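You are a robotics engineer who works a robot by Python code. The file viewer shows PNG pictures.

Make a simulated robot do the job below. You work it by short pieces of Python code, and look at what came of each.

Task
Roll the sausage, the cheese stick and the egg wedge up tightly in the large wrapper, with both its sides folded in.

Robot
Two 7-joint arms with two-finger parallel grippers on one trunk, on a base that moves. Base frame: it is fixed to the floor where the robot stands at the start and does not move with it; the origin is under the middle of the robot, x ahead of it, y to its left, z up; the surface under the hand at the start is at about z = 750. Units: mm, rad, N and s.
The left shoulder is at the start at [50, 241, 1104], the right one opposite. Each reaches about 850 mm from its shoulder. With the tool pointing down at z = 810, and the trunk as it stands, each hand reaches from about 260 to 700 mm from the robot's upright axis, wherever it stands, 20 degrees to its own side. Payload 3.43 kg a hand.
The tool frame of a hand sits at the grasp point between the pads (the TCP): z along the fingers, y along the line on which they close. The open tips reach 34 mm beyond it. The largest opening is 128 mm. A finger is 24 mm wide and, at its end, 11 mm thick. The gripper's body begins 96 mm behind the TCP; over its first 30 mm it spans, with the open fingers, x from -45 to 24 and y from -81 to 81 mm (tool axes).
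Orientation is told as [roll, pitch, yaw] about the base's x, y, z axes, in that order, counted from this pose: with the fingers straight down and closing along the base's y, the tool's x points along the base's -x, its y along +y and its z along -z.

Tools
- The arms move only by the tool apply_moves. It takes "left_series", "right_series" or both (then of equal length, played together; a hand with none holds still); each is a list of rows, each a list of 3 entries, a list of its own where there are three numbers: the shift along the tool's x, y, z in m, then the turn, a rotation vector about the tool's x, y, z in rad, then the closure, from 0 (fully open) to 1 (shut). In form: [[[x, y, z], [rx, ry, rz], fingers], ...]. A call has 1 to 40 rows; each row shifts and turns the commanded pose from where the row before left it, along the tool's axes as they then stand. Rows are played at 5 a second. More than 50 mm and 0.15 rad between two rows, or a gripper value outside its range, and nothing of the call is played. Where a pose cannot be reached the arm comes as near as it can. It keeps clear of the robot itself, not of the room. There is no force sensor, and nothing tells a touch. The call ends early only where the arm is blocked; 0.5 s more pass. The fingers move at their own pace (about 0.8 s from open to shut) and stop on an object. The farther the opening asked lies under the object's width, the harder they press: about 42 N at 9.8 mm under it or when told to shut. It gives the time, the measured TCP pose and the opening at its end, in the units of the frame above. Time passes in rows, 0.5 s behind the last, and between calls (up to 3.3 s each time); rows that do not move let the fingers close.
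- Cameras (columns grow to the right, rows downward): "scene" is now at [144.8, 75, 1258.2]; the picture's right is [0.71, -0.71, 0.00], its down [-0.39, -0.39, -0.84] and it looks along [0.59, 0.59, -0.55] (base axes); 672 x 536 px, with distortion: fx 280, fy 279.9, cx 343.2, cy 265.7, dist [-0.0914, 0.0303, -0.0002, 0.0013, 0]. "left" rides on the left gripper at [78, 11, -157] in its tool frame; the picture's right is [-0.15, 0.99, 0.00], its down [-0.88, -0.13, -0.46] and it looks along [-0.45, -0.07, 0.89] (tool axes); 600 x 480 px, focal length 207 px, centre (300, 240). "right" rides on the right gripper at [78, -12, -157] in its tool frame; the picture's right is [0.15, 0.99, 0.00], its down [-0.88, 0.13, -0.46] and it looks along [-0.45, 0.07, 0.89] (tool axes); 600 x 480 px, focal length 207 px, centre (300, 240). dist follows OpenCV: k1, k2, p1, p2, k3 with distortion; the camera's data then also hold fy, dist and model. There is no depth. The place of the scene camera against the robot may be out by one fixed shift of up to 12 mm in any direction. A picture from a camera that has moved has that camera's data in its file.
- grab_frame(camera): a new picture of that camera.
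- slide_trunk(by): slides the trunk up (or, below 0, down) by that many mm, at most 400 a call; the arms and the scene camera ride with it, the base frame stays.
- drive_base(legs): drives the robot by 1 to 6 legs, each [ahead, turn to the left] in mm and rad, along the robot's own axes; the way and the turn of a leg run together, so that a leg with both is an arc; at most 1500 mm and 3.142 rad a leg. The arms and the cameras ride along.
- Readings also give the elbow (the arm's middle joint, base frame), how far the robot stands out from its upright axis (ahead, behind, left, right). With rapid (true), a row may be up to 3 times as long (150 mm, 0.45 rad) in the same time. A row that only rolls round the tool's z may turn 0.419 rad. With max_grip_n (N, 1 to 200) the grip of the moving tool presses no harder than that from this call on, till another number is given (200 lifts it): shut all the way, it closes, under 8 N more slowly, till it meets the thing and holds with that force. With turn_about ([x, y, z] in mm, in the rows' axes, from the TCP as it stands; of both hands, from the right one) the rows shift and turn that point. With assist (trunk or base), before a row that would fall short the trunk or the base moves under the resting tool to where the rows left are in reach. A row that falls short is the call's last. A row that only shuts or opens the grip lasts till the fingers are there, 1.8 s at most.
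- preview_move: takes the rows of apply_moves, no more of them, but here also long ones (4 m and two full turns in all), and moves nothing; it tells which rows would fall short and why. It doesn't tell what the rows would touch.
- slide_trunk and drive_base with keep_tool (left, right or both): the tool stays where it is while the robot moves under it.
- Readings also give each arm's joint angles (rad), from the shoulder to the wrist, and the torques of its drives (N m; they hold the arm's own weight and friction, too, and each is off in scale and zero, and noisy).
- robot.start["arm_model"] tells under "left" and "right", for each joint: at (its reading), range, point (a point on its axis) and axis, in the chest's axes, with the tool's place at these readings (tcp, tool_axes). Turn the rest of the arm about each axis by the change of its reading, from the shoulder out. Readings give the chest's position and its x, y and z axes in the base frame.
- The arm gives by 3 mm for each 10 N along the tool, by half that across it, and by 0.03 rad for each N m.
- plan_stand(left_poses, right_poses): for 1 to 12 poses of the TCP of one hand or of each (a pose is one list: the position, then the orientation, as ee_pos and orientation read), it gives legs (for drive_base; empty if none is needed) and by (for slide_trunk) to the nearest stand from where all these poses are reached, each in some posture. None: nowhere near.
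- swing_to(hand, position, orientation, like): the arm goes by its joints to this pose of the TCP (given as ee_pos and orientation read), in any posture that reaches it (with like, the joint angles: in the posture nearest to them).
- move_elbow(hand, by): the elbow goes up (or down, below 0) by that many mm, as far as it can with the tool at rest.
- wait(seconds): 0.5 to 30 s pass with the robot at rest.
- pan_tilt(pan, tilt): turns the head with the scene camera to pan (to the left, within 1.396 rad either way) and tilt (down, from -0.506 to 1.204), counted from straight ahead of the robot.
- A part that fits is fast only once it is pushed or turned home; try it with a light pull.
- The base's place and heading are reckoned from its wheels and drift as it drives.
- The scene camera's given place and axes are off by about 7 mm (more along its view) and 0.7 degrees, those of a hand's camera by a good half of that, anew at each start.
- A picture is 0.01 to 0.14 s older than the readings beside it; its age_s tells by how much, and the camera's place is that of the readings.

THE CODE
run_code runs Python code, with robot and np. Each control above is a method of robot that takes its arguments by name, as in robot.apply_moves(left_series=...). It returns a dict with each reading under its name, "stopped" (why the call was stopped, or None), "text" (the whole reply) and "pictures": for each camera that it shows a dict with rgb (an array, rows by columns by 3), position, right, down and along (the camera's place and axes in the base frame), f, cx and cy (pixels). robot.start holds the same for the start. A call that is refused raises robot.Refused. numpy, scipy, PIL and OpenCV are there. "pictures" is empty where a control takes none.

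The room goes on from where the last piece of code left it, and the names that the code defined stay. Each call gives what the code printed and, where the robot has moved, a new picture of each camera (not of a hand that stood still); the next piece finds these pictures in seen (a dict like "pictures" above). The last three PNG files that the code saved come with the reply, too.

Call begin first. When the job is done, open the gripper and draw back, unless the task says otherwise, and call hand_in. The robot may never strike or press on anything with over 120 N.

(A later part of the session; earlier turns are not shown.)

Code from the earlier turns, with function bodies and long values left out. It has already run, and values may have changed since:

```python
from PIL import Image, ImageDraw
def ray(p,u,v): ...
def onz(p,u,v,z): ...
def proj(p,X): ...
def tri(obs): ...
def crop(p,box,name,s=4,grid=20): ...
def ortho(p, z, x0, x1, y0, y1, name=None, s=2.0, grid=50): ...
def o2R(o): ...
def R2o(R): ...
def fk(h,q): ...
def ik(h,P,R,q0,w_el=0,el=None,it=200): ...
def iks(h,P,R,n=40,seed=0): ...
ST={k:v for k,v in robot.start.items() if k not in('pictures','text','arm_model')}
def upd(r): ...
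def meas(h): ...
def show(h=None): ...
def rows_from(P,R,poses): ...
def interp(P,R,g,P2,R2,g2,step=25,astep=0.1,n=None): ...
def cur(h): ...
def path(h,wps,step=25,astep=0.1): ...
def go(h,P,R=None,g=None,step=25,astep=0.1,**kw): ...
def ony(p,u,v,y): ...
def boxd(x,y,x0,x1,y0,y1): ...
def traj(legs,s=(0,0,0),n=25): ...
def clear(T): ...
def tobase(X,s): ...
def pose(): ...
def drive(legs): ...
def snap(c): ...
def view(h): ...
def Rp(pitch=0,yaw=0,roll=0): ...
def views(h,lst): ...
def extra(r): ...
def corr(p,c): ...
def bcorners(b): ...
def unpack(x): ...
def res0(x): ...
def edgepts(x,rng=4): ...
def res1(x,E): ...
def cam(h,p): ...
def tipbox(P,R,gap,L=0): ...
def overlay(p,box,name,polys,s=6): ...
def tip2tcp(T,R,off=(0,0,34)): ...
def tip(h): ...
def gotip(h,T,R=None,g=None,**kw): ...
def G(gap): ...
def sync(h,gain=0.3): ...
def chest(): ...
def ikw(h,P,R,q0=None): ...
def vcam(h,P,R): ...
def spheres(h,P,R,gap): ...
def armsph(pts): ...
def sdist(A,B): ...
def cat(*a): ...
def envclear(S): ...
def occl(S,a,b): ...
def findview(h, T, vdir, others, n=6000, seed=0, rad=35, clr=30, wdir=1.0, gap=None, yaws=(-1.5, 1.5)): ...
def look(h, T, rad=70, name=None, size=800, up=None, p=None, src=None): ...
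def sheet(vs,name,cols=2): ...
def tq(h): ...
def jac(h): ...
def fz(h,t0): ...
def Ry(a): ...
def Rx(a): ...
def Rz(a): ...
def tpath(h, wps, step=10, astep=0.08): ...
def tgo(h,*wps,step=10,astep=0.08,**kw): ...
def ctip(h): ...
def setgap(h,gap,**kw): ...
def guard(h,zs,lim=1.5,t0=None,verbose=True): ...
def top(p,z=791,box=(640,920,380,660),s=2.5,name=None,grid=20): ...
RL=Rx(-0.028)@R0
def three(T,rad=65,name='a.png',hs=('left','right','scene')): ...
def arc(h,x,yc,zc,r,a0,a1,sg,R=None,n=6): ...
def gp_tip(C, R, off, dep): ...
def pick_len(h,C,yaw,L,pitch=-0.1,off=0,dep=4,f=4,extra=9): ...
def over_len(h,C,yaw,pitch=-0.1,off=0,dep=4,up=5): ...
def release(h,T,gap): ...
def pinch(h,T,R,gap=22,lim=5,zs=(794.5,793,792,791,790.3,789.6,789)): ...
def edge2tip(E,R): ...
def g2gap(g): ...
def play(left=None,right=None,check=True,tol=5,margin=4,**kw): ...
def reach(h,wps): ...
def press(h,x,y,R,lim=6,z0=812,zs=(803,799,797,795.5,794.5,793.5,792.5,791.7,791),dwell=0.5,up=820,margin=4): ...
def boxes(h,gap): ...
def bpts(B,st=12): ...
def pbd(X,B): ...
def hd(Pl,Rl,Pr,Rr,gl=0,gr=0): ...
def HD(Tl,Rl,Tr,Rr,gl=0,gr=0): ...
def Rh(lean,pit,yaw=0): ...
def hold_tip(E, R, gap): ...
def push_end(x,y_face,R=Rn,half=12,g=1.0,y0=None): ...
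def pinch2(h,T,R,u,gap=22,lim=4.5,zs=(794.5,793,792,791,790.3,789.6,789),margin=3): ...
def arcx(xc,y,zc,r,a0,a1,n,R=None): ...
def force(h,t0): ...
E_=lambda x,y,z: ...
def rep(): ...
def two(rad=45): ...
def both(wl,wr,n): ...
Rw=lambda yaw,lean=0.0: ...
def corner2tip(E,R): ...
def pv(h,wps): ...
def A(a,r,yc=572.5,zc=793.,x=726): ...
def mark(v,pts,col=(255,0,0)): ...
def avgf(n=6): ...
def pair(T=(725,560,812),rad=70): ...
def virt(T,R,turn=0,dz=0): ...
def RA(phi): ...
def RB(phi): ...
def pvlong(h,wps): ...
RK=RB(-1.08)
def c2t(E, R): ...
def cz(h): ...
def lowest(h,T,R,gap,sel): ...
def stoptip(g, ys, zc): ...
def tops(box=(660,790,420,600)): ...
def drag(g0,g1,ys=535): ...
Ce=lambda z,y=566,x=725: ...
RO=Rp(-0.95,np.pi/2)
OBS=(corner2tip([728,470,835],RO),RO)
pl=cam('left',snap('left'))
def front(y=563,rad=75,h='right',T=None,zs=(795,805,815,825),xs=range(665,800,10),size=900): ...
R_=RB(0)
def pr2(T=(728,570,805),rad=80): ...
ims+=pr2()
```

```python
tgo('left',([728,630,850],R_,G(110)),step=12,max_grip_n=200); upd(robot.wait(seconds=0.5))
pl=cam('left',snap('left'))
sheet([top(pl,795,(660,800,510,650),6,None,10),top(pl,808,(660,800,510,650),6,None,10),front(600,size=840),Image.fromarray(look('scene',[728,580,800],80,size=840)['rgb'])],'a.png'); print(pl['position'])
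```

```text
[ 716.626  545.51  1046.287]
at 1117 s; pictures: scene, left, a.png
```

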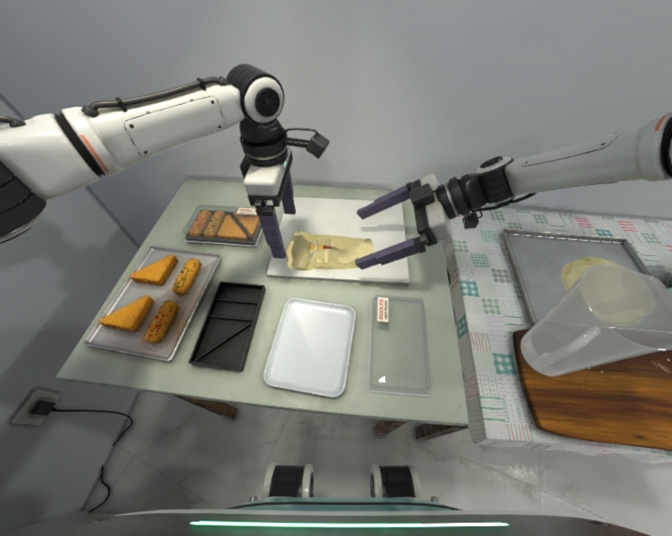

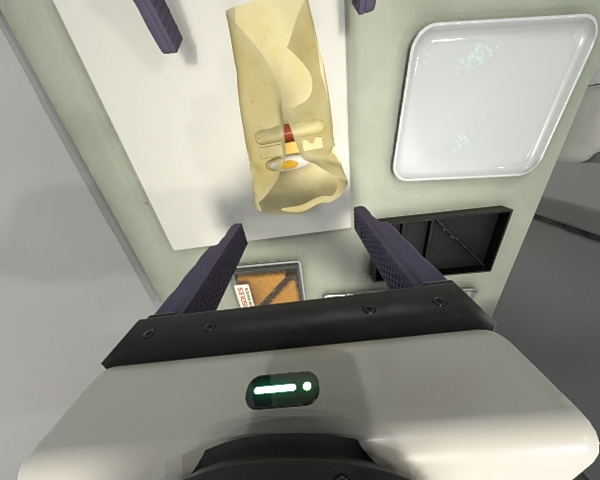

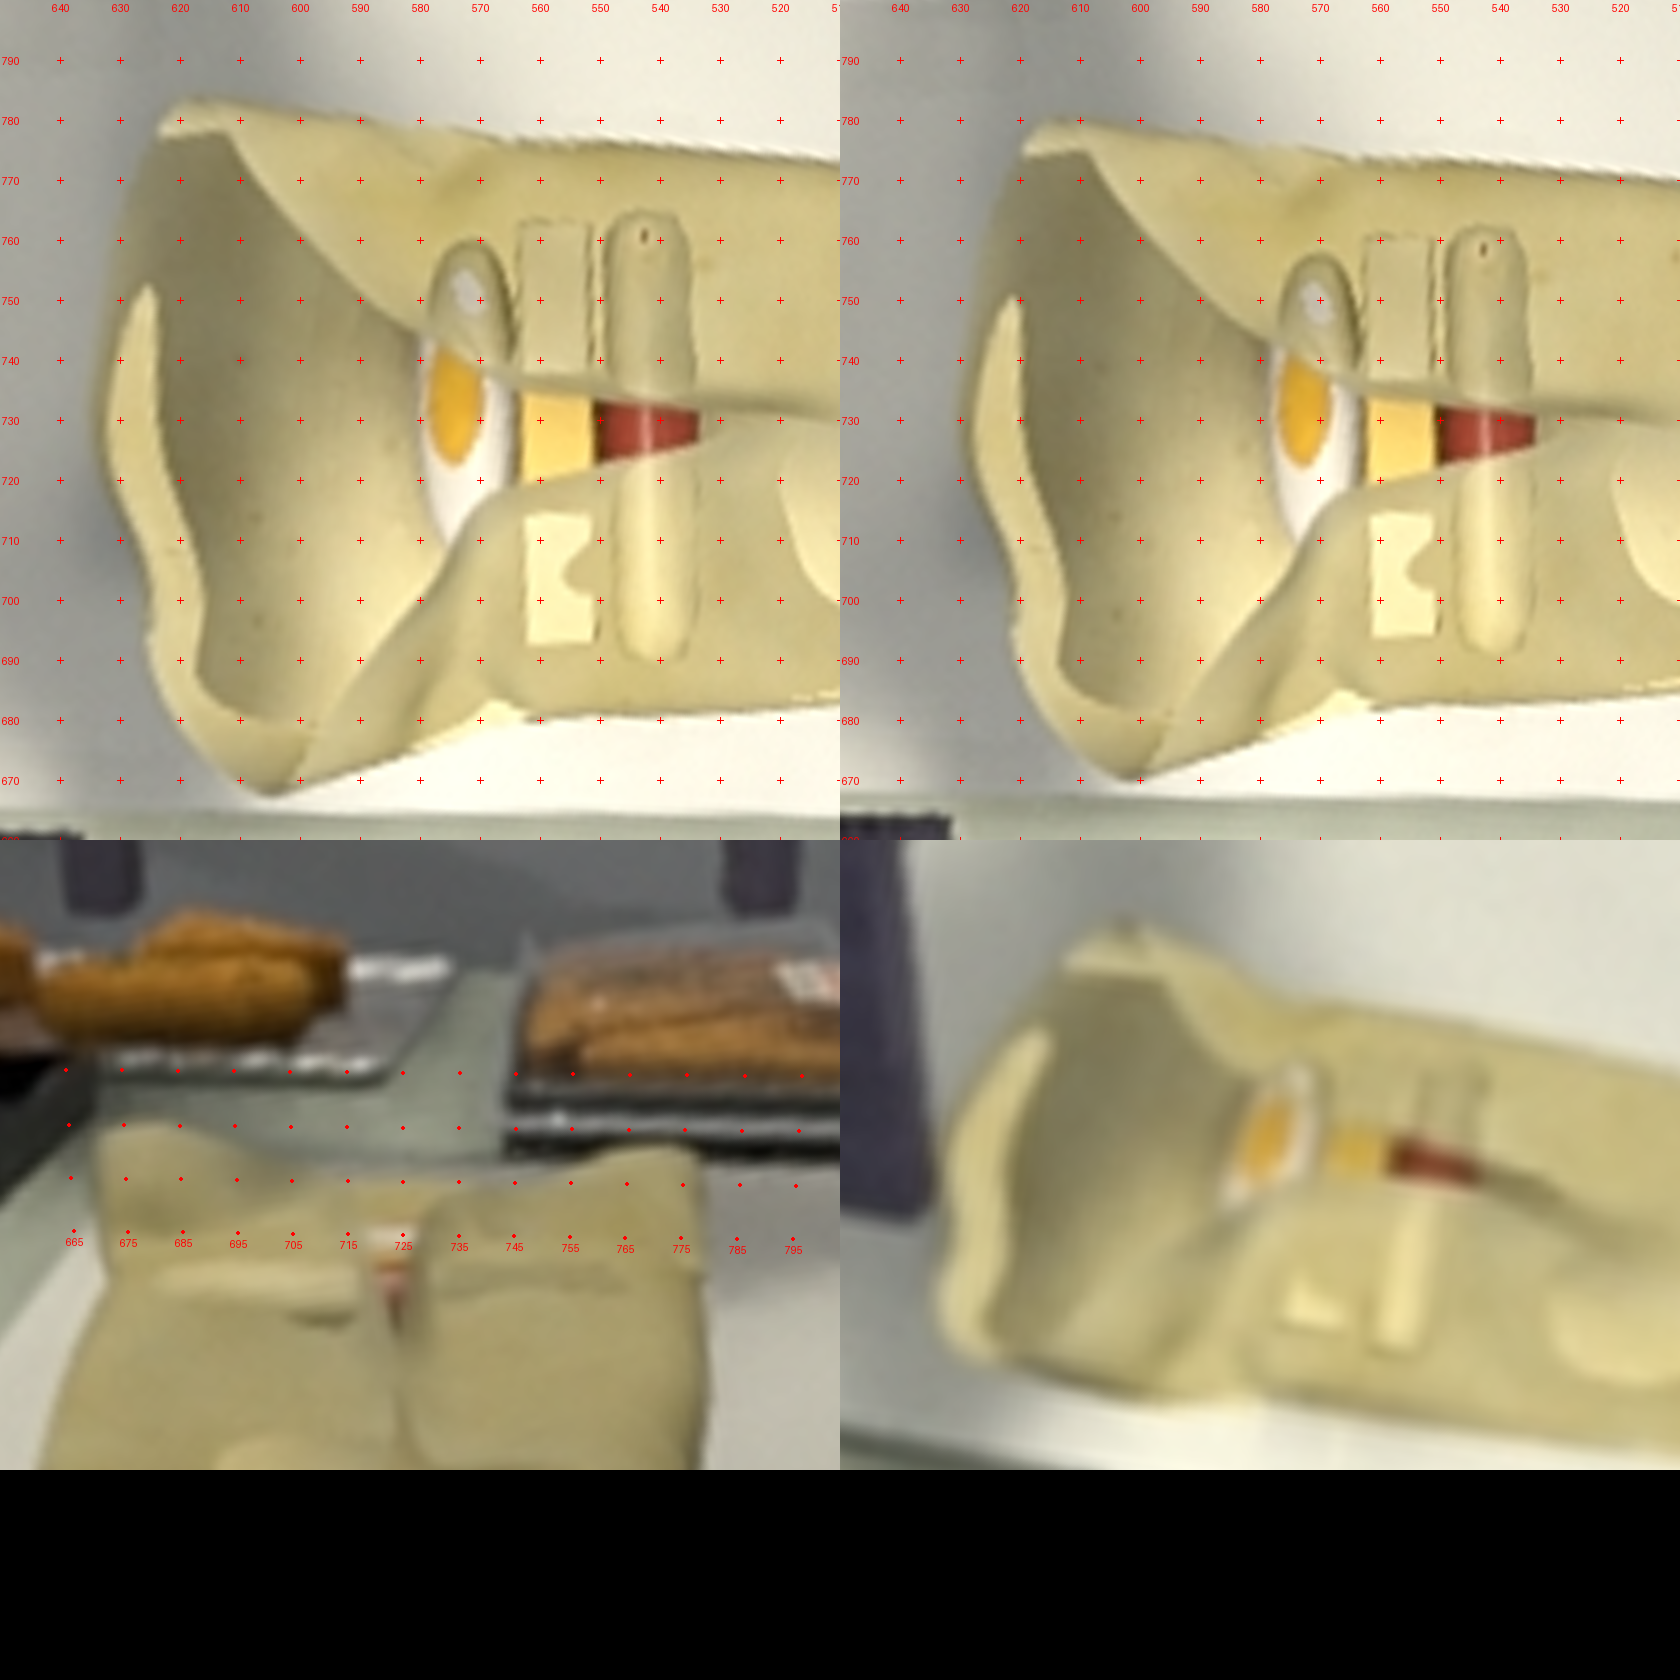

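```python
tgo('right',(corner2tip([728,456,820],RO),RO,1.0),step=12,max_grip_n=200); upd(robot.wait(seconds=0.5))
tgo('right',(corner2tip([728,456,799],RO),RO),step=6); sync('right'); tr=tq('right')
for z in (795,793.5,792.3,791.3,790.5):
    tgo('right',(corner2tip([728,456,z],RO),RO),step=3,check=False,tol=8); f=fz('right',tr); print(z,cz('right'),round(f,1))
    if f>2.2: break
Rq=RB(-0.12)
print(HD([728,516,800],Rq,ctip('right'),RO,0,0))
tgo('left',([728,516,850],Rq,1.0),step=15,max_grip_n=200,margin=3)
tgo('left',([728,516,799],Rq),step=8,margin=3)
ims=pr2((728,540,803))
tgo('left',([728,533,799],Rq),step=2,margin=3,check=False); ims+=pr2((728,540,803)); print(tip('left'))
tgo('left',([728,527,803],Rq),([728,527,825],Rq),([728,600,850],Rq,G(110)),step=10,margin=3)
pl=cam('left',snap('left')); sheet(ims,'a.png'); top(pl,806,(660,800,430,650),5,'b.png',10)
```

```text
795 [727.256 455.965 795.124] -0.2
793.5 [727.656 456.465 793.124] 1.9
792.3 [727.622 456.623 792.966] 2.0
791.3 [727.614 456.682 792.907] 4.4
35.0
[727.883 532.265 799.229]
at 1131 s; pictures: scene, right, left, a.png, b.png
```

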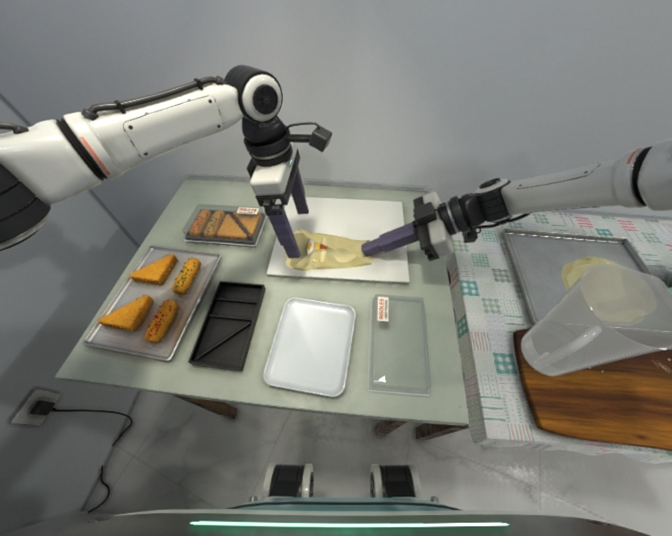

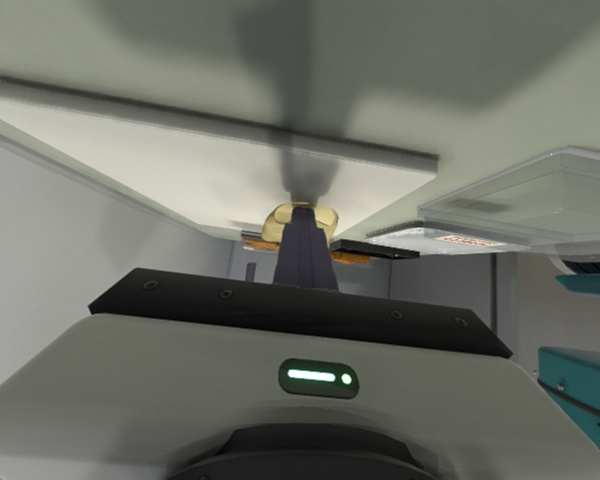

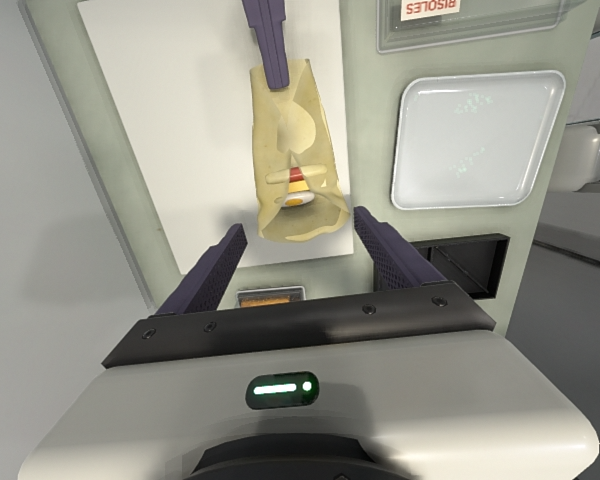

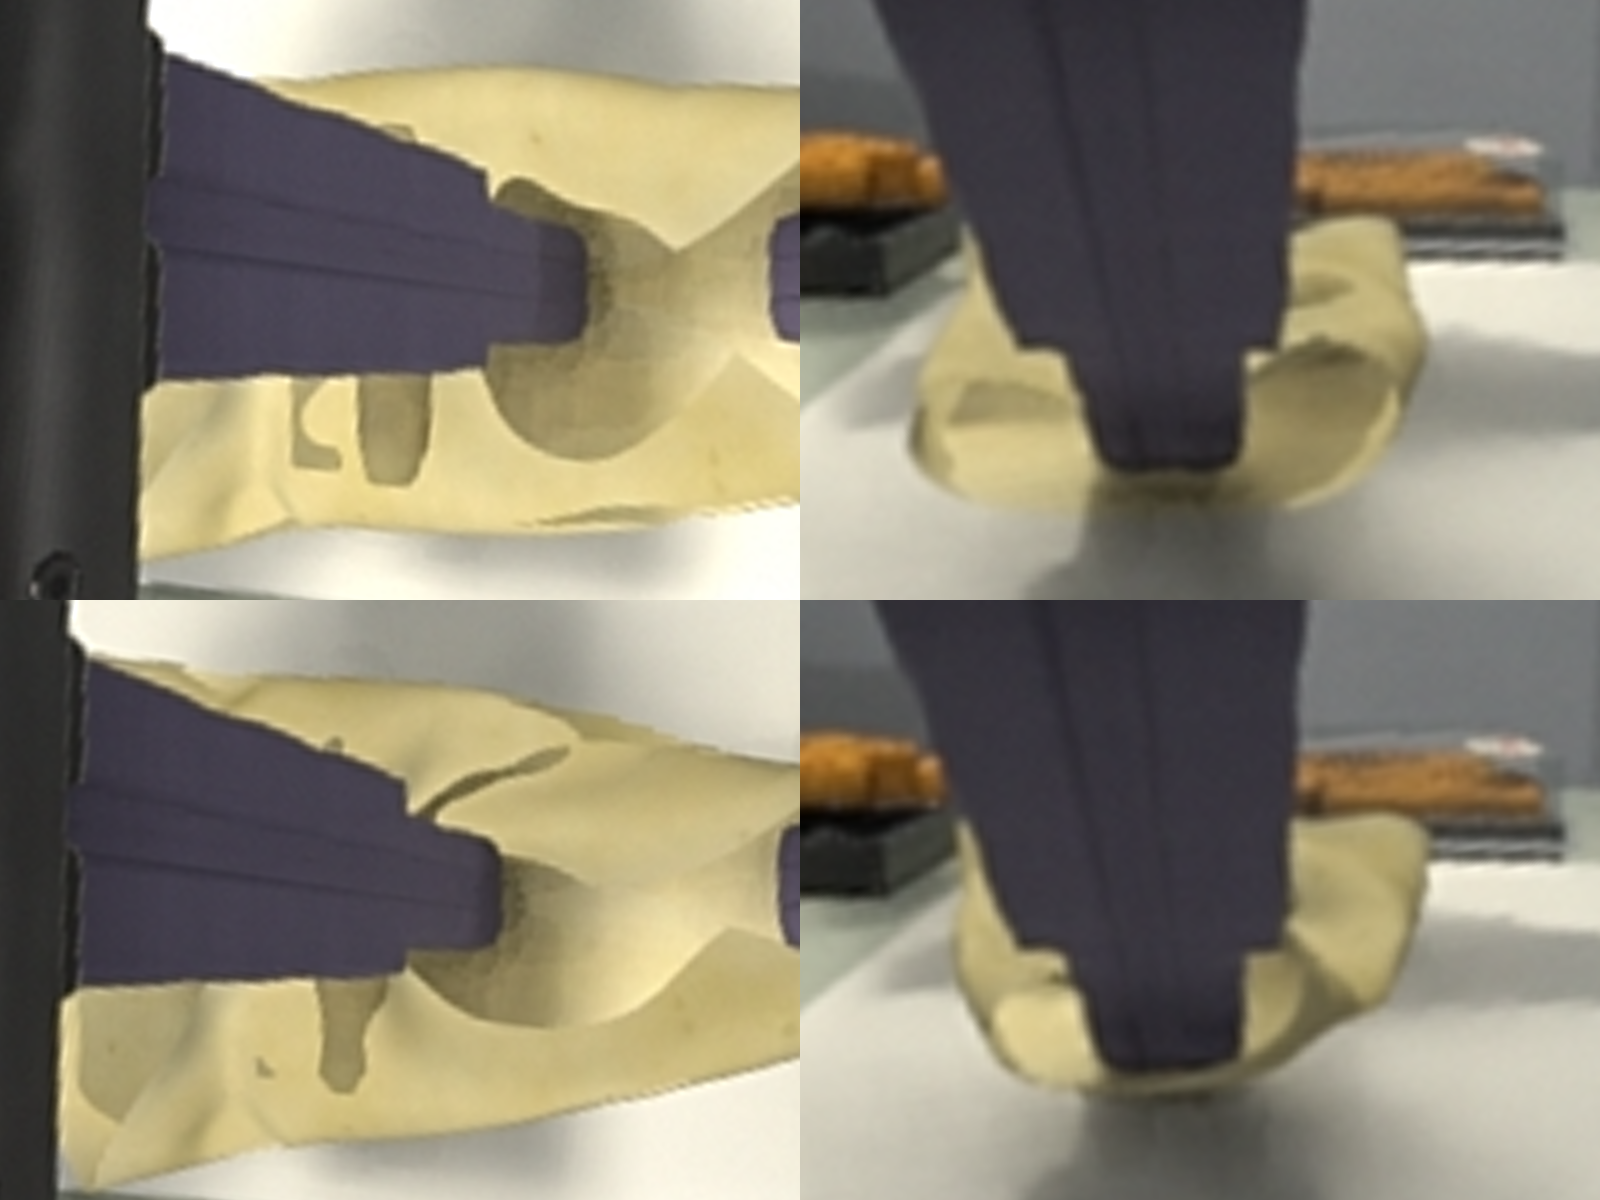

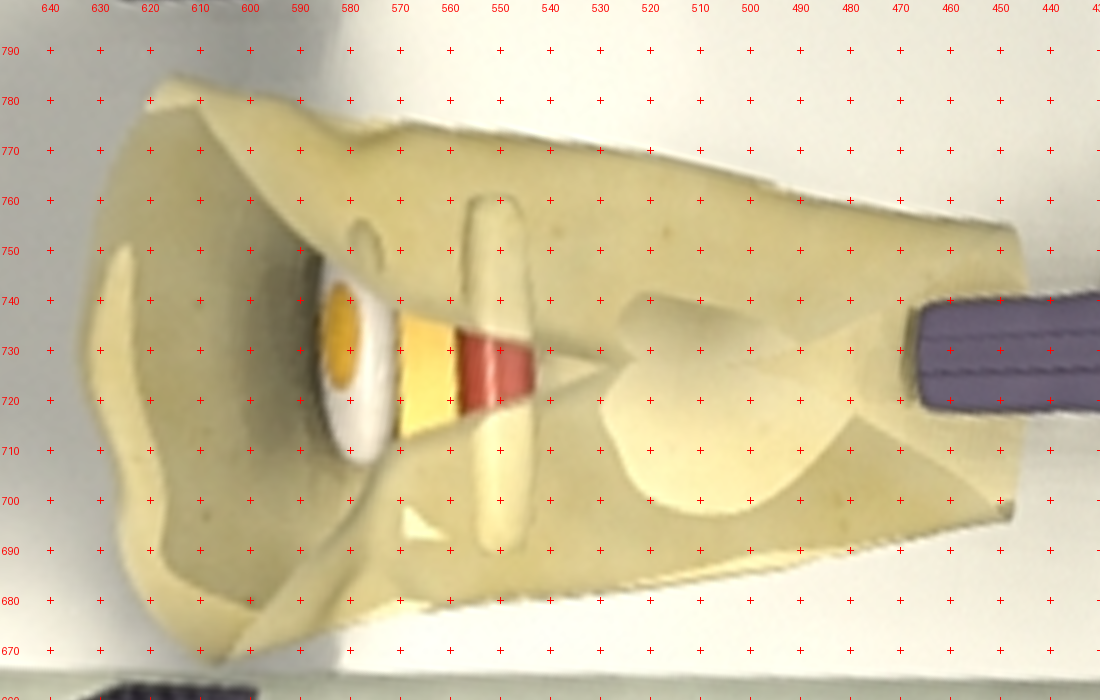

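```python
R_=RB(0); XC=726.5; YP=601
tgo('left',([XC,YP,830],R_,G(126)),step=12,max_grip_n=200); upd(robot.wait(seconds=0.5))
tgo('left',([XC,YP,800],R_),([XC,YP,794.5],R_),step=6); sync('left')
def lv(z=806,box=(660,795,520,660),s=5): return top(cam('left',snap('left')),z,box,s,None,10)
def sv(T=(728,590,800),rad=75,size=700): 
    im=Image.new('RGB',(700,675)); im.paste(Image.fromarray(look('scene',T,rad,size=size)['rgb']),(0,0)); return im
ims=[lv(),sv()]
for g in (112,98,86,76):
    setgap('left',g,max_grip_n=3)
upd(robot.wait(seconds=0.5)); print(ST['left_finger_gap']); ims+=[lv(),sv()]
sheet(ims,'a.png')
```

```text
74.9
at 1142 s; pictures: scene, left, a.png
```

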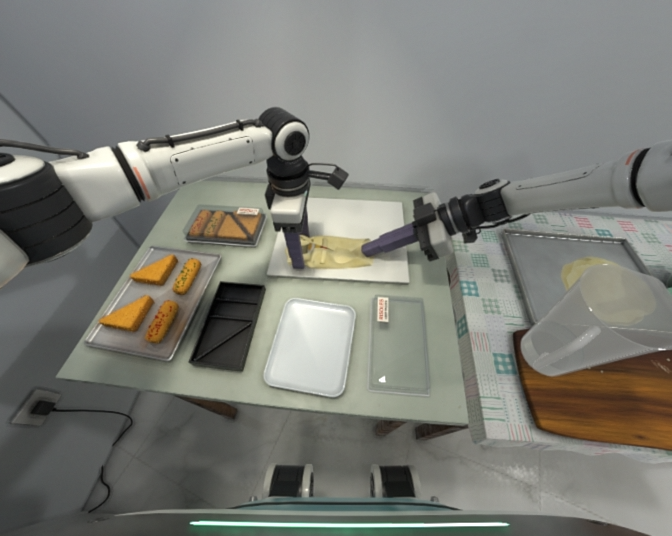

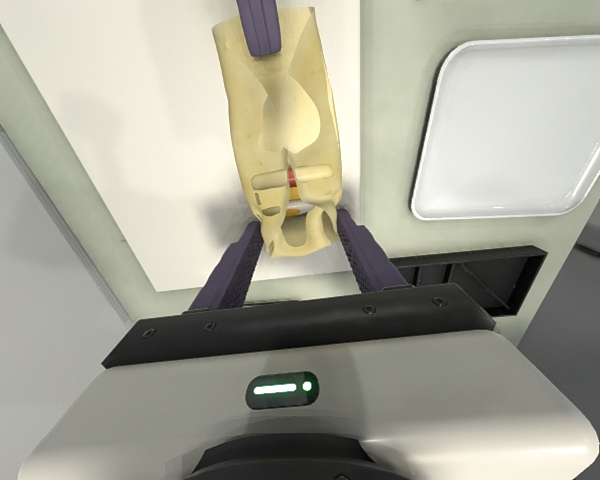

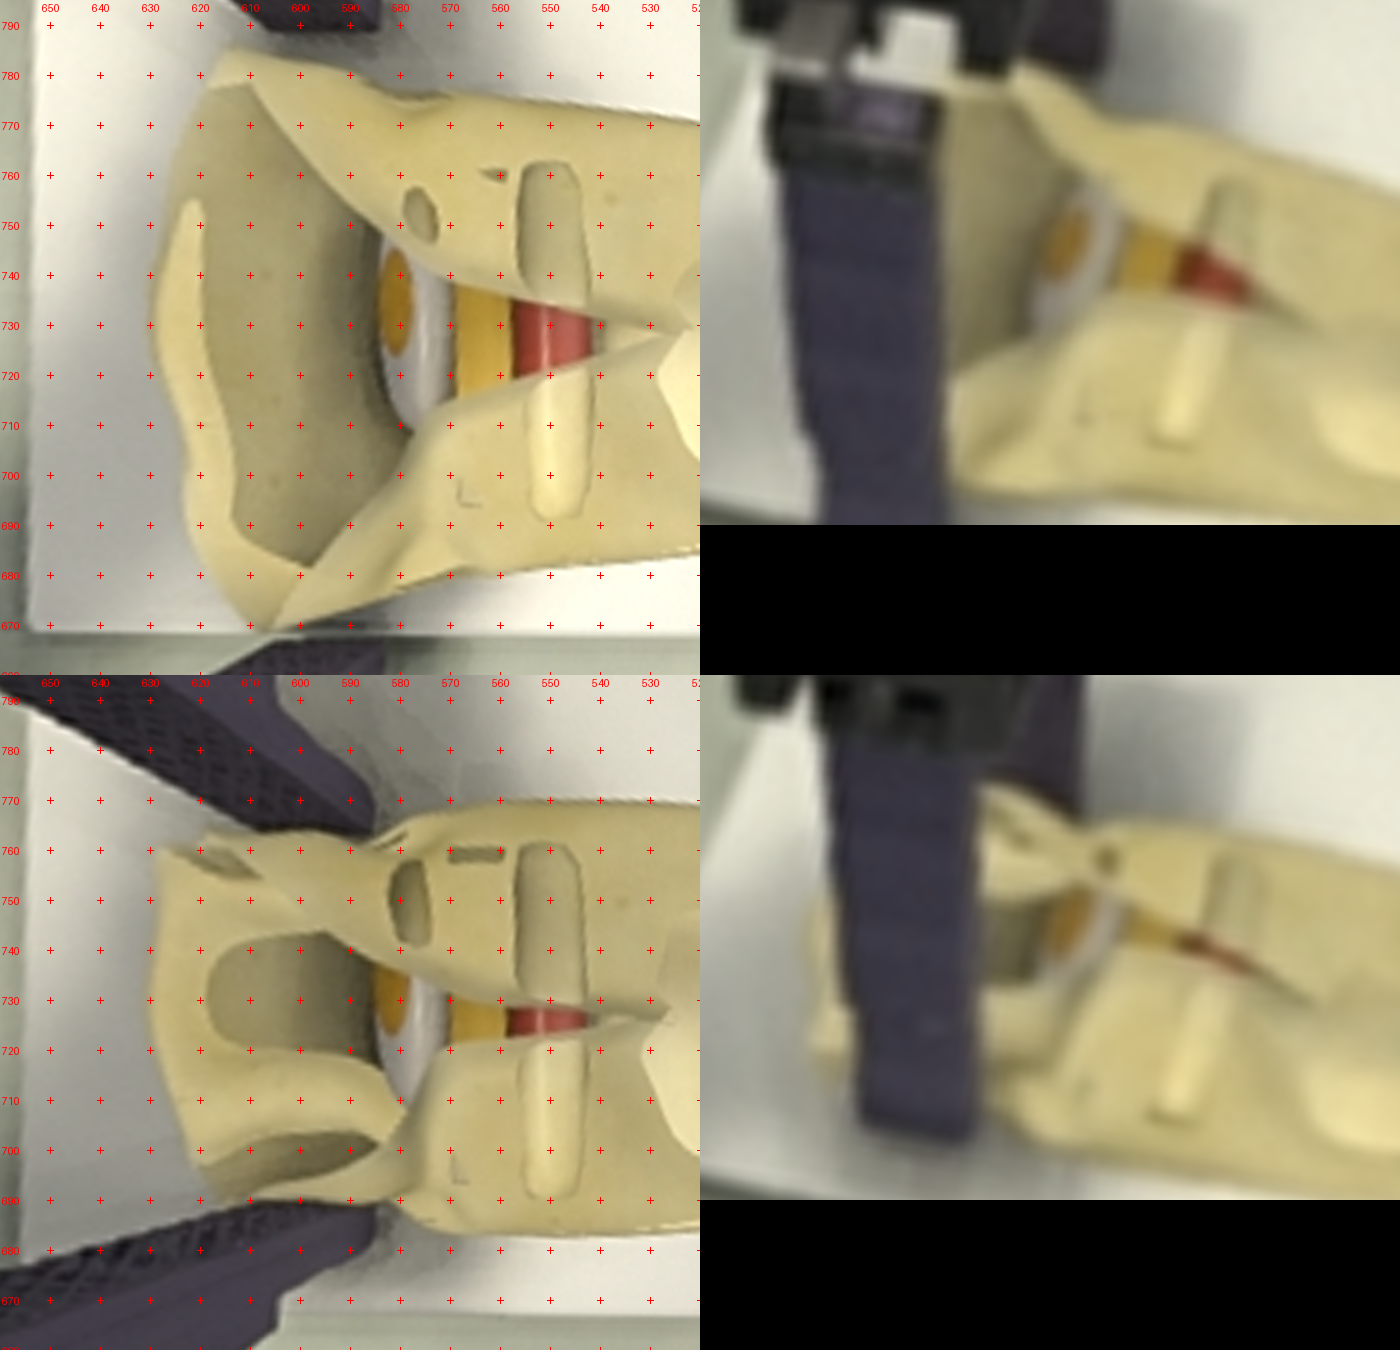

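```python
setgap('left',126,max_grip_n=200); upd(robot.wait(seconds=0.5))
tgo('left',([XC,YP,806],R_),step=6); ims=[lv()]
for g,z in ((112,806),(100,805.5),(90,804.5)):
    tgo('left',([XC,YP,z],R_,G(g)),step=3,max_grip_n=8,check=False)
ims+=[lv()]
for g,z in ((80,803),(70,801.5)):
    tgo('left',([XC,YP,z],R_,G(g)),step=3,check=False)
ims+=[lv()]
for g,z in ((60,800),(52,798.5)):
    tgo('left',([XC,YP,z],R_,G(g)),step=3,check=False)
ims+=[lv()]; print(ST['left_finger_gap'],tip('left'))
sheet(ims,'a.png')
```

```text
49.6 [727.468 601.102 799.4  ]
at 1150 s; pictures: scene, left, a.png
```

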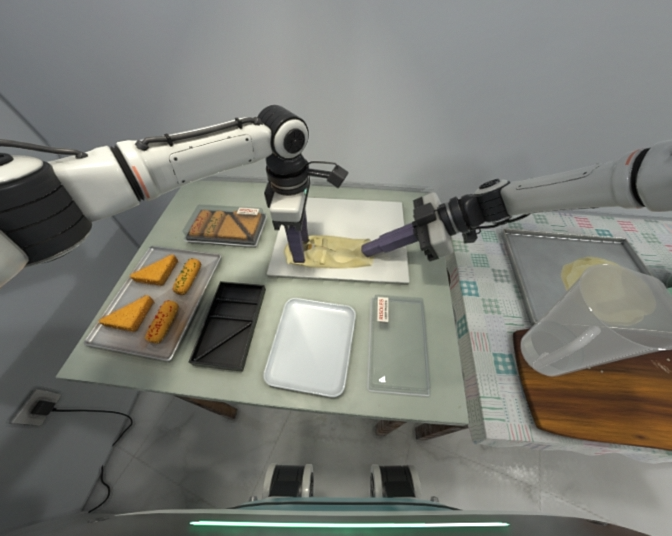

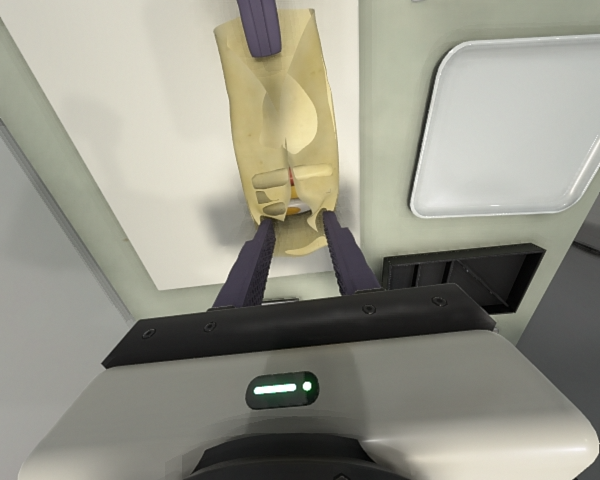

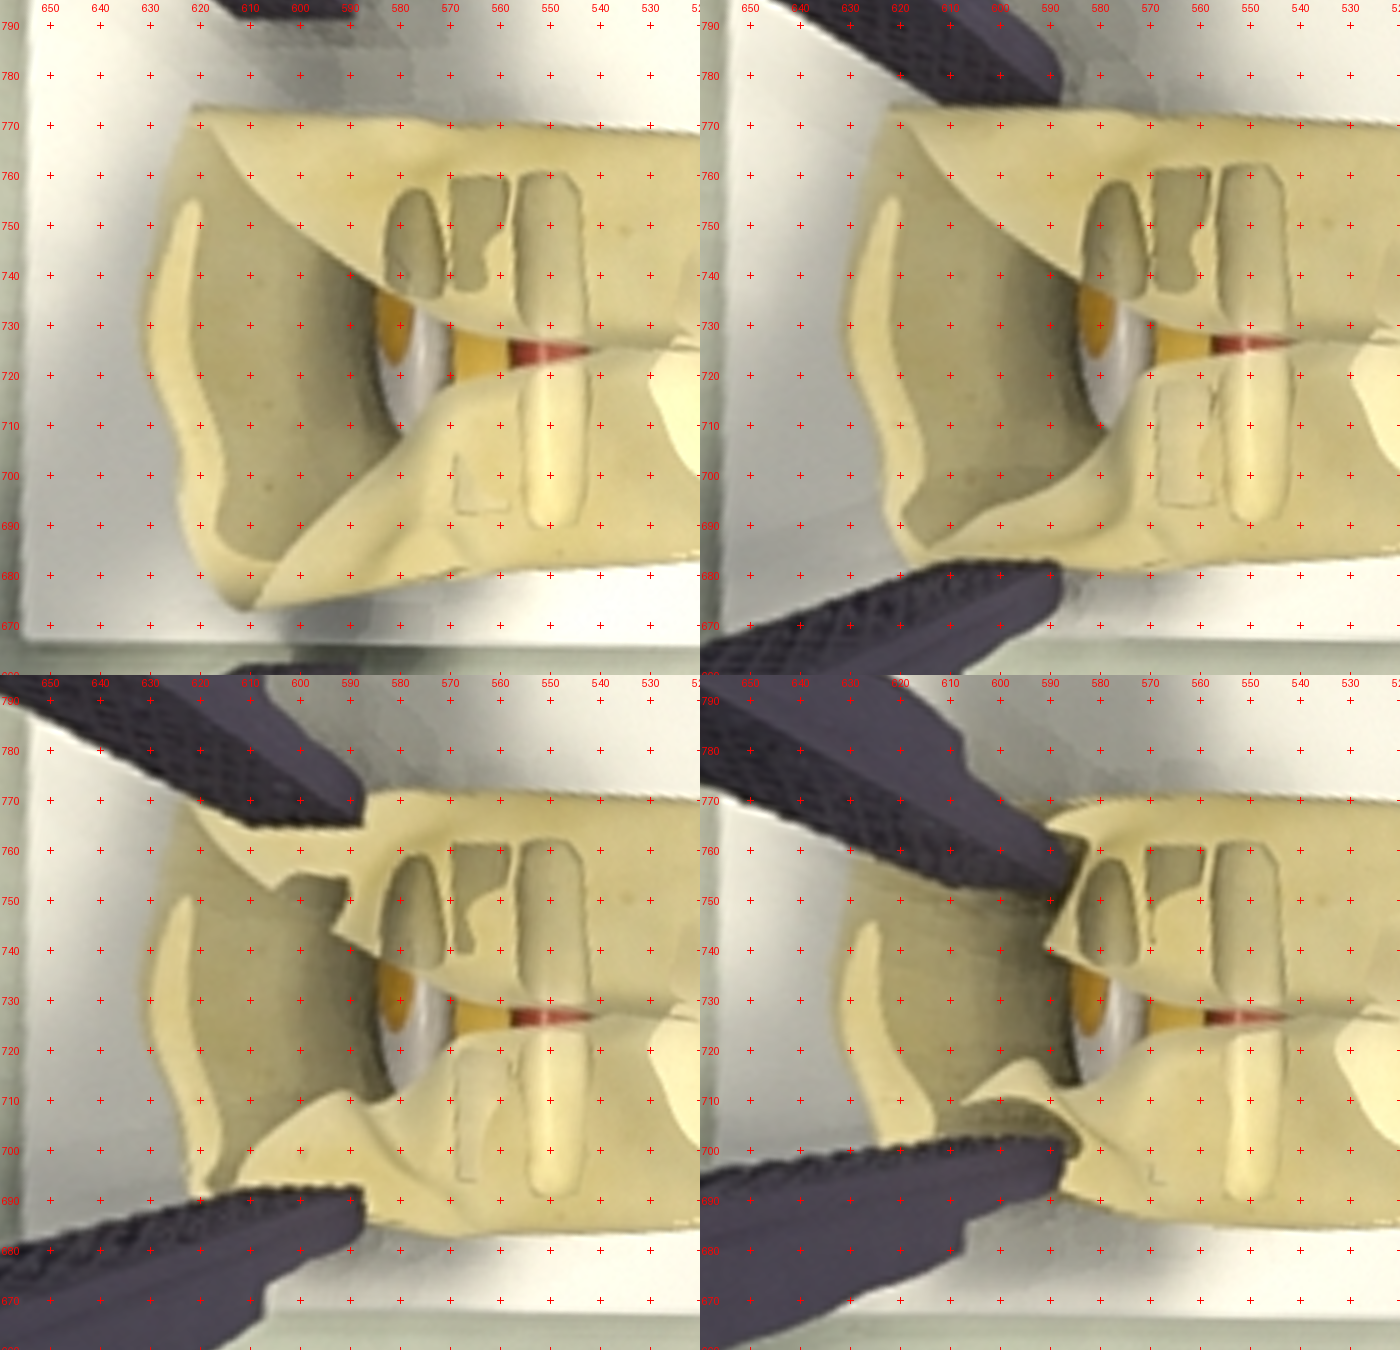

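```python
tl=tq('left')
guard('left',(797,795.5,794.3,793.3,792.5),lim=4,t0=tl); ims=[lv(),sv()]
upd(robot.wait(seconds=2))
tgo('left',([XC,YP,803],R_),([XC,YP,825],R_),step=4,check=False); setgap('left',120,max_grip_n=200); upd(robot.wait(seconds=1))
ims+=[lv(),sv()]; sheet(ims,'a.png')
```

```text
guard [(797.0, 796.8, 0.8), (795.5, 797.1, 1.6), (794.3, 793.6, 1.8), (793.3, 793.5, 2.2), (792.5, 793.2, 4.2)]
at 1160 s; pictures: scene, left, a.png
```

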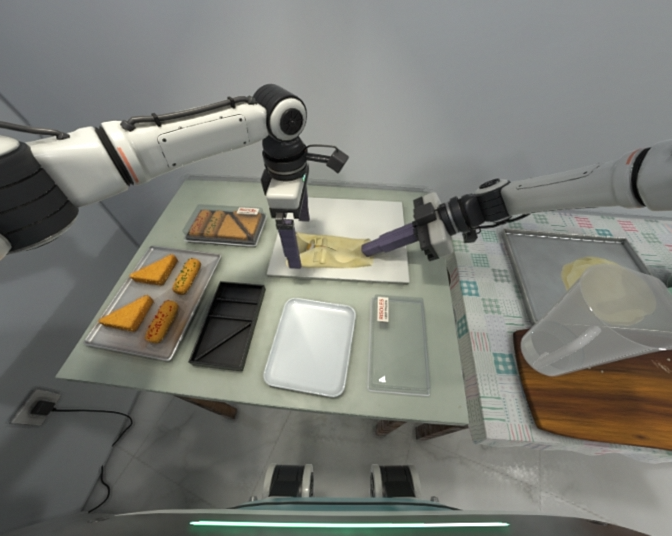

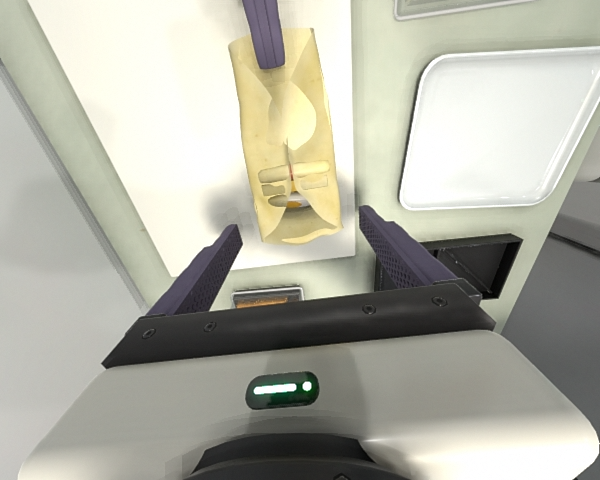

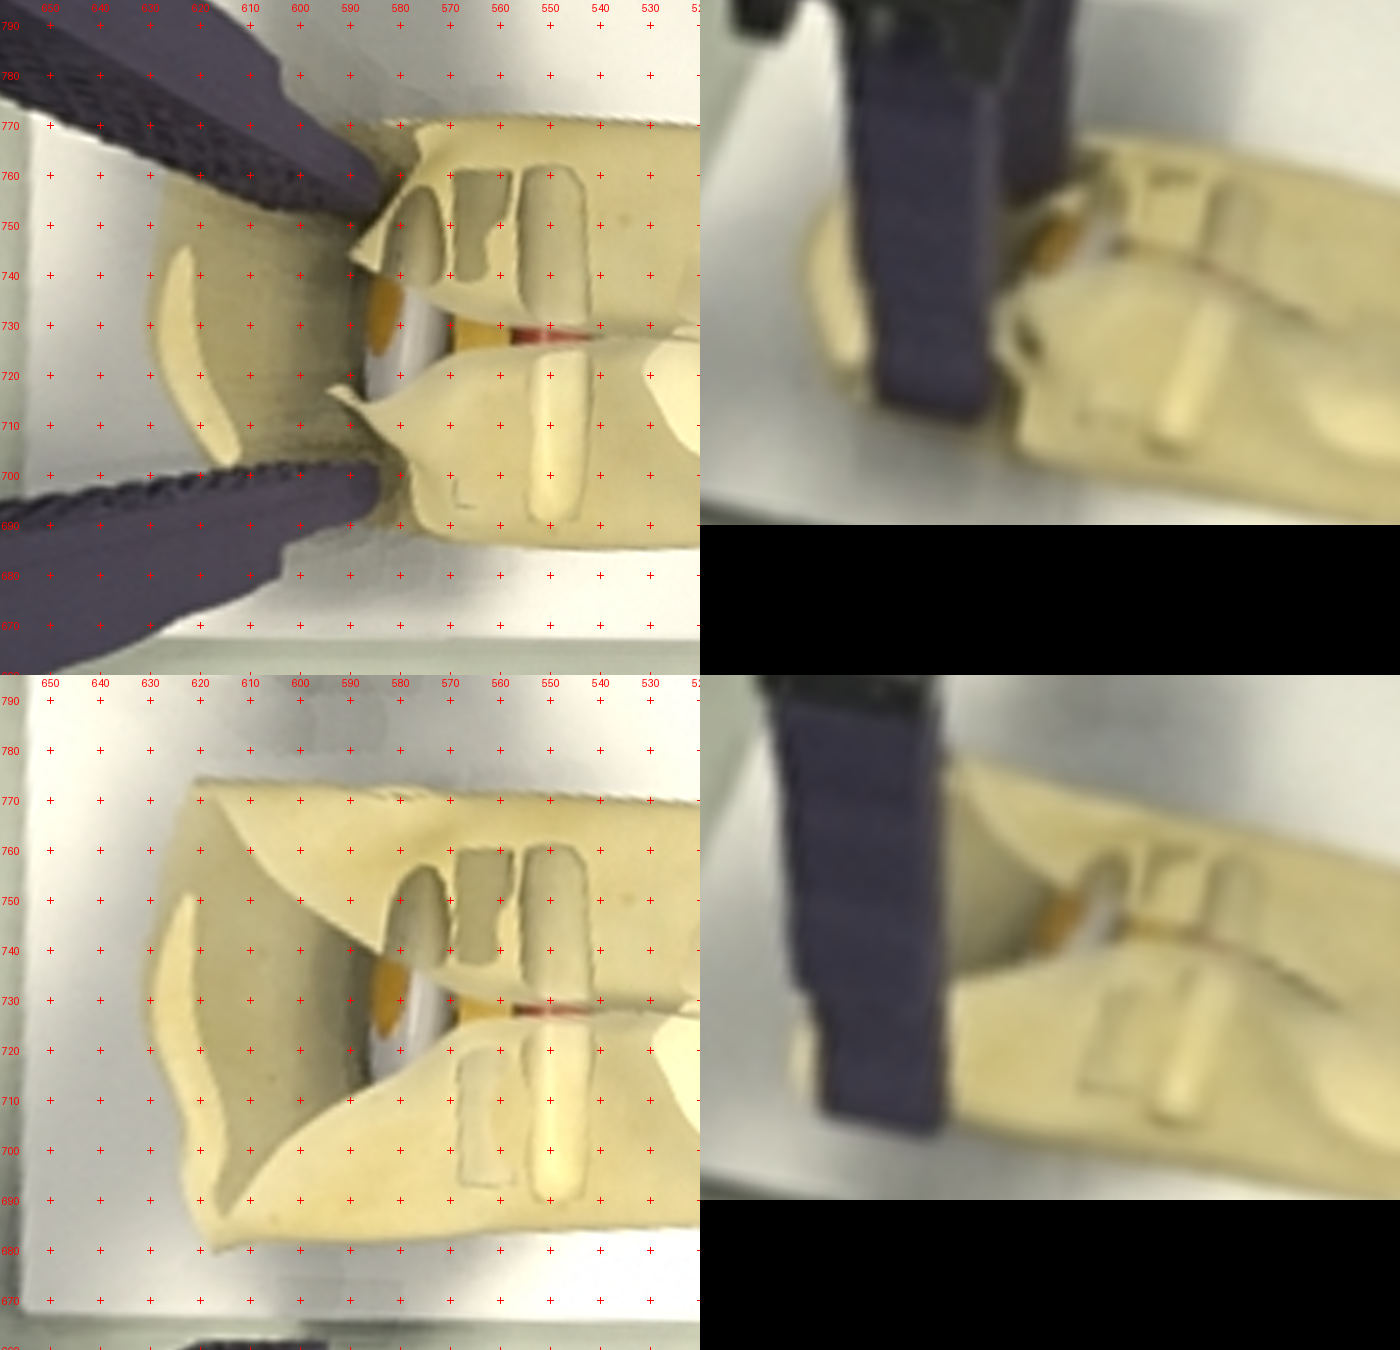

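```python
print(tip('left'),ST['left_finger_gap'],cz('right'))
XC=727.5; YP=602
tgo('left',([XC,YP,825],R_,G(100)),([XC,YP,801],R_,G(100)),step=8,max_grip_n=200); upd(robot.wait(seconds=0.5))
for g,z in ((88,800),(78,799),(70,797.5)):
    tgo('left',([XC,YP,z],R_,G(g)),step=3,max_grip_n=8,check=False)
ims=[lv()]
for g,z in ((62,796),(54,795.3),(46,795.3)):
    tgo('left',([XC,YP,z],R_,G(g)),step=3,check=False)
print(ST['left_finger_gap'],tip('left'),fz('left',tl)); ims+=[lv()]
tgo('left',([XC,YP,803],R_),([XC,YP,825],R_),step=4,check=False); setgap('left',120,max_grip_n=200); upd(robot.wait(seconds=1))
ims+=[lv(),sv()]; sheet(ims,'a.png')
```

```text
[726.37  600.434 824.4  ] 119.9 [727.835 456.941 792.949]
45.8 [726.398 601.566 796.   ] -0.08760368827447722
at 1170 s; pictures: scene, a.png
```

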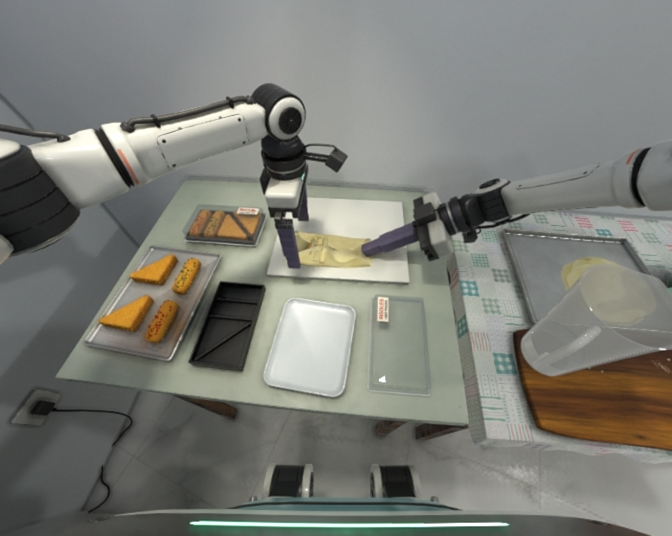

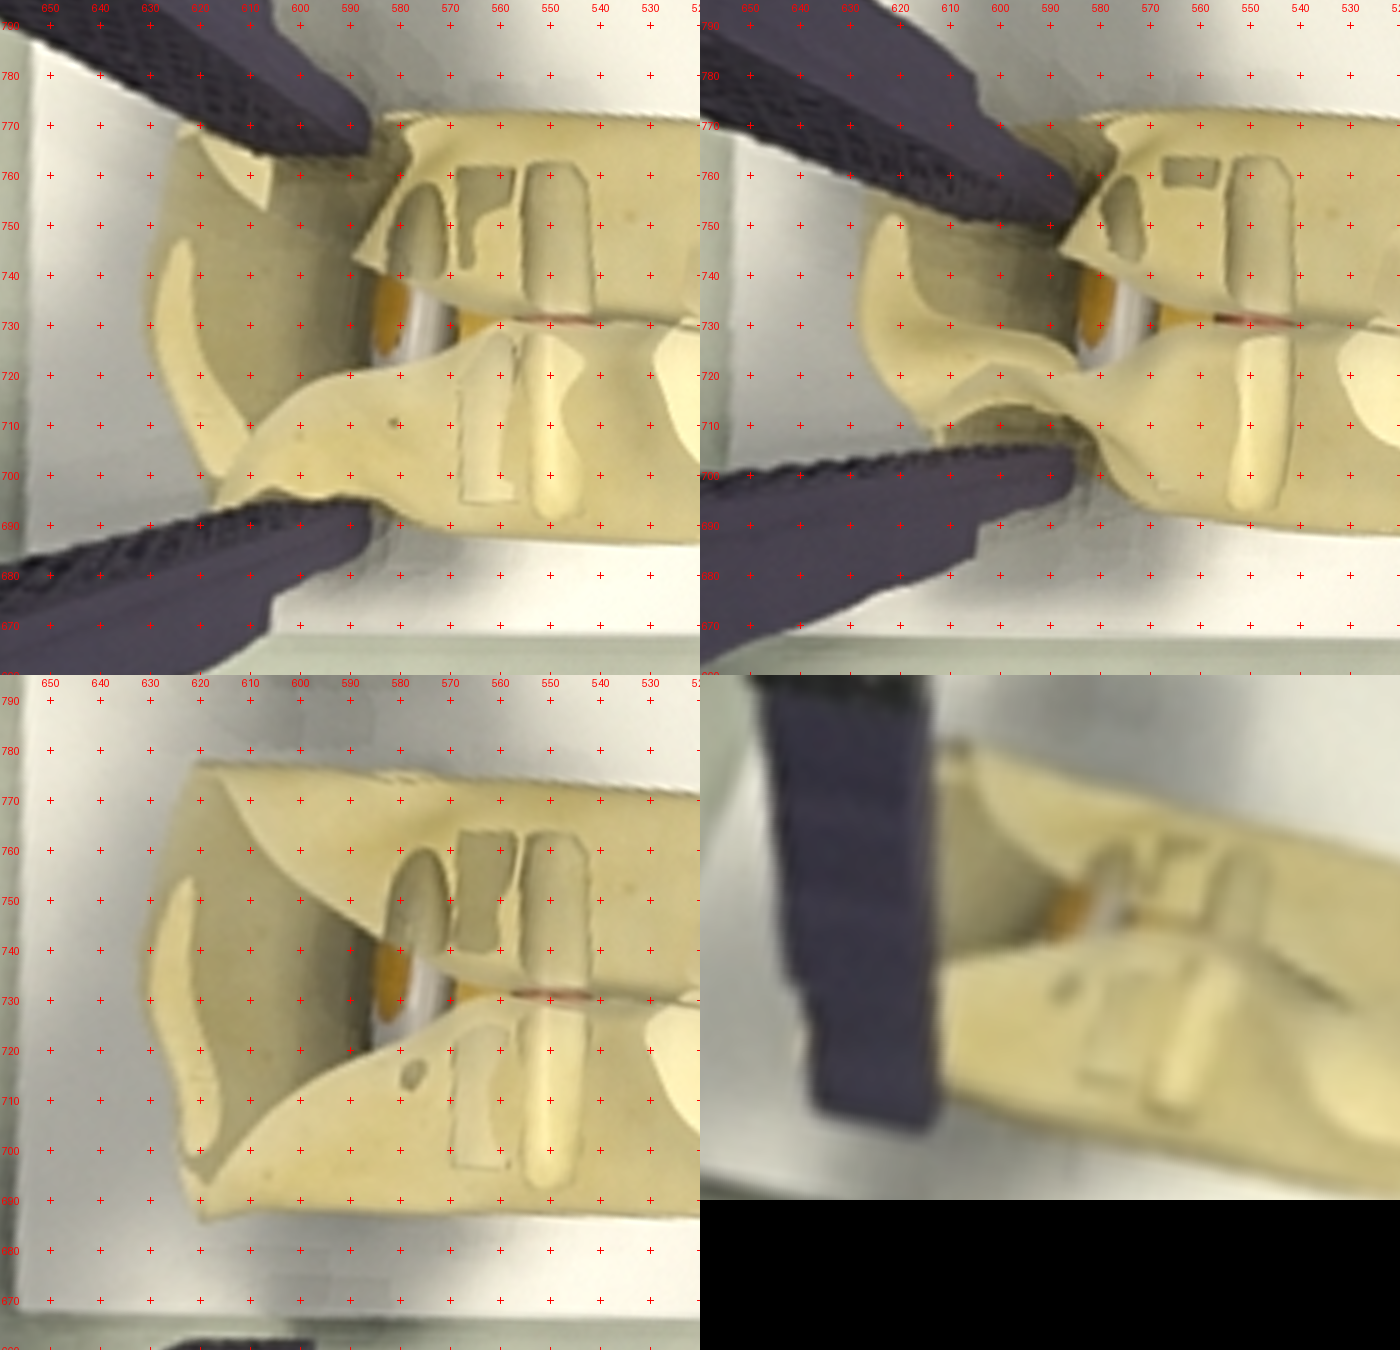

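```python
tgo('left',([729,640,870],R_,G(20)),([730,640,870],RL),step=15,astep=0.13,max_grip_n=200)
RF=Rp(-0.9,np.pi/2); F=lambda y,z,g=None,x=729.5: (corner2tip([x,y,z],RF),RF,None if g is None else G(g))
print(HD([730,628,793],RL,F(591,795)[0],RF,20,51),reach('right',[(corner2tip([728,456,815],RO),RO),F(520,830),F(591,820),F(591,795)]))
tgo('right',(corner2tip([728,456,815],RO),RO),F(520,832,96),F(591,825,96),step=12,max_grip_n=200,margin=3)
tgo('right',F(591,801,96),step=6,margin=3); sync('right'); tr=tq('right')
for g,z in ((84,799.5),(72,798.5),(60,797.5),(52,796.5)):
    tgo('right',F(591,z,g),step=3,max_grip_n=8,check=False,margin=3)
for z in (795,793.8,792.8):
    tgo('right',F(591,z),step=3,check=False,tol=8,margin=3); f=fz('right',tr); print(z,cz('right'),round(f,1))
    if f>2: break
ZF=z; print(ST['right_finger_gap'])
tgo('left',([730,629,805],RL),step=10,margin=3)
sheet([lv(795,(660,795,540,680)),lv(806,(660,795,540,680))]+[Image.fromarray(v['rgb']).resize((700,525)) for v in pair((729,600,800),65)],'a.png')
```

```text
11.0 True
795 [729.635 590.304 794.885] 0.7
793.8 [729.731 590.265 794.423] 1.0
792.8 [729.852 591.896 794.142] 3.0
51.3
at 1186 s; pictures: scene, right, left, a.png
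```

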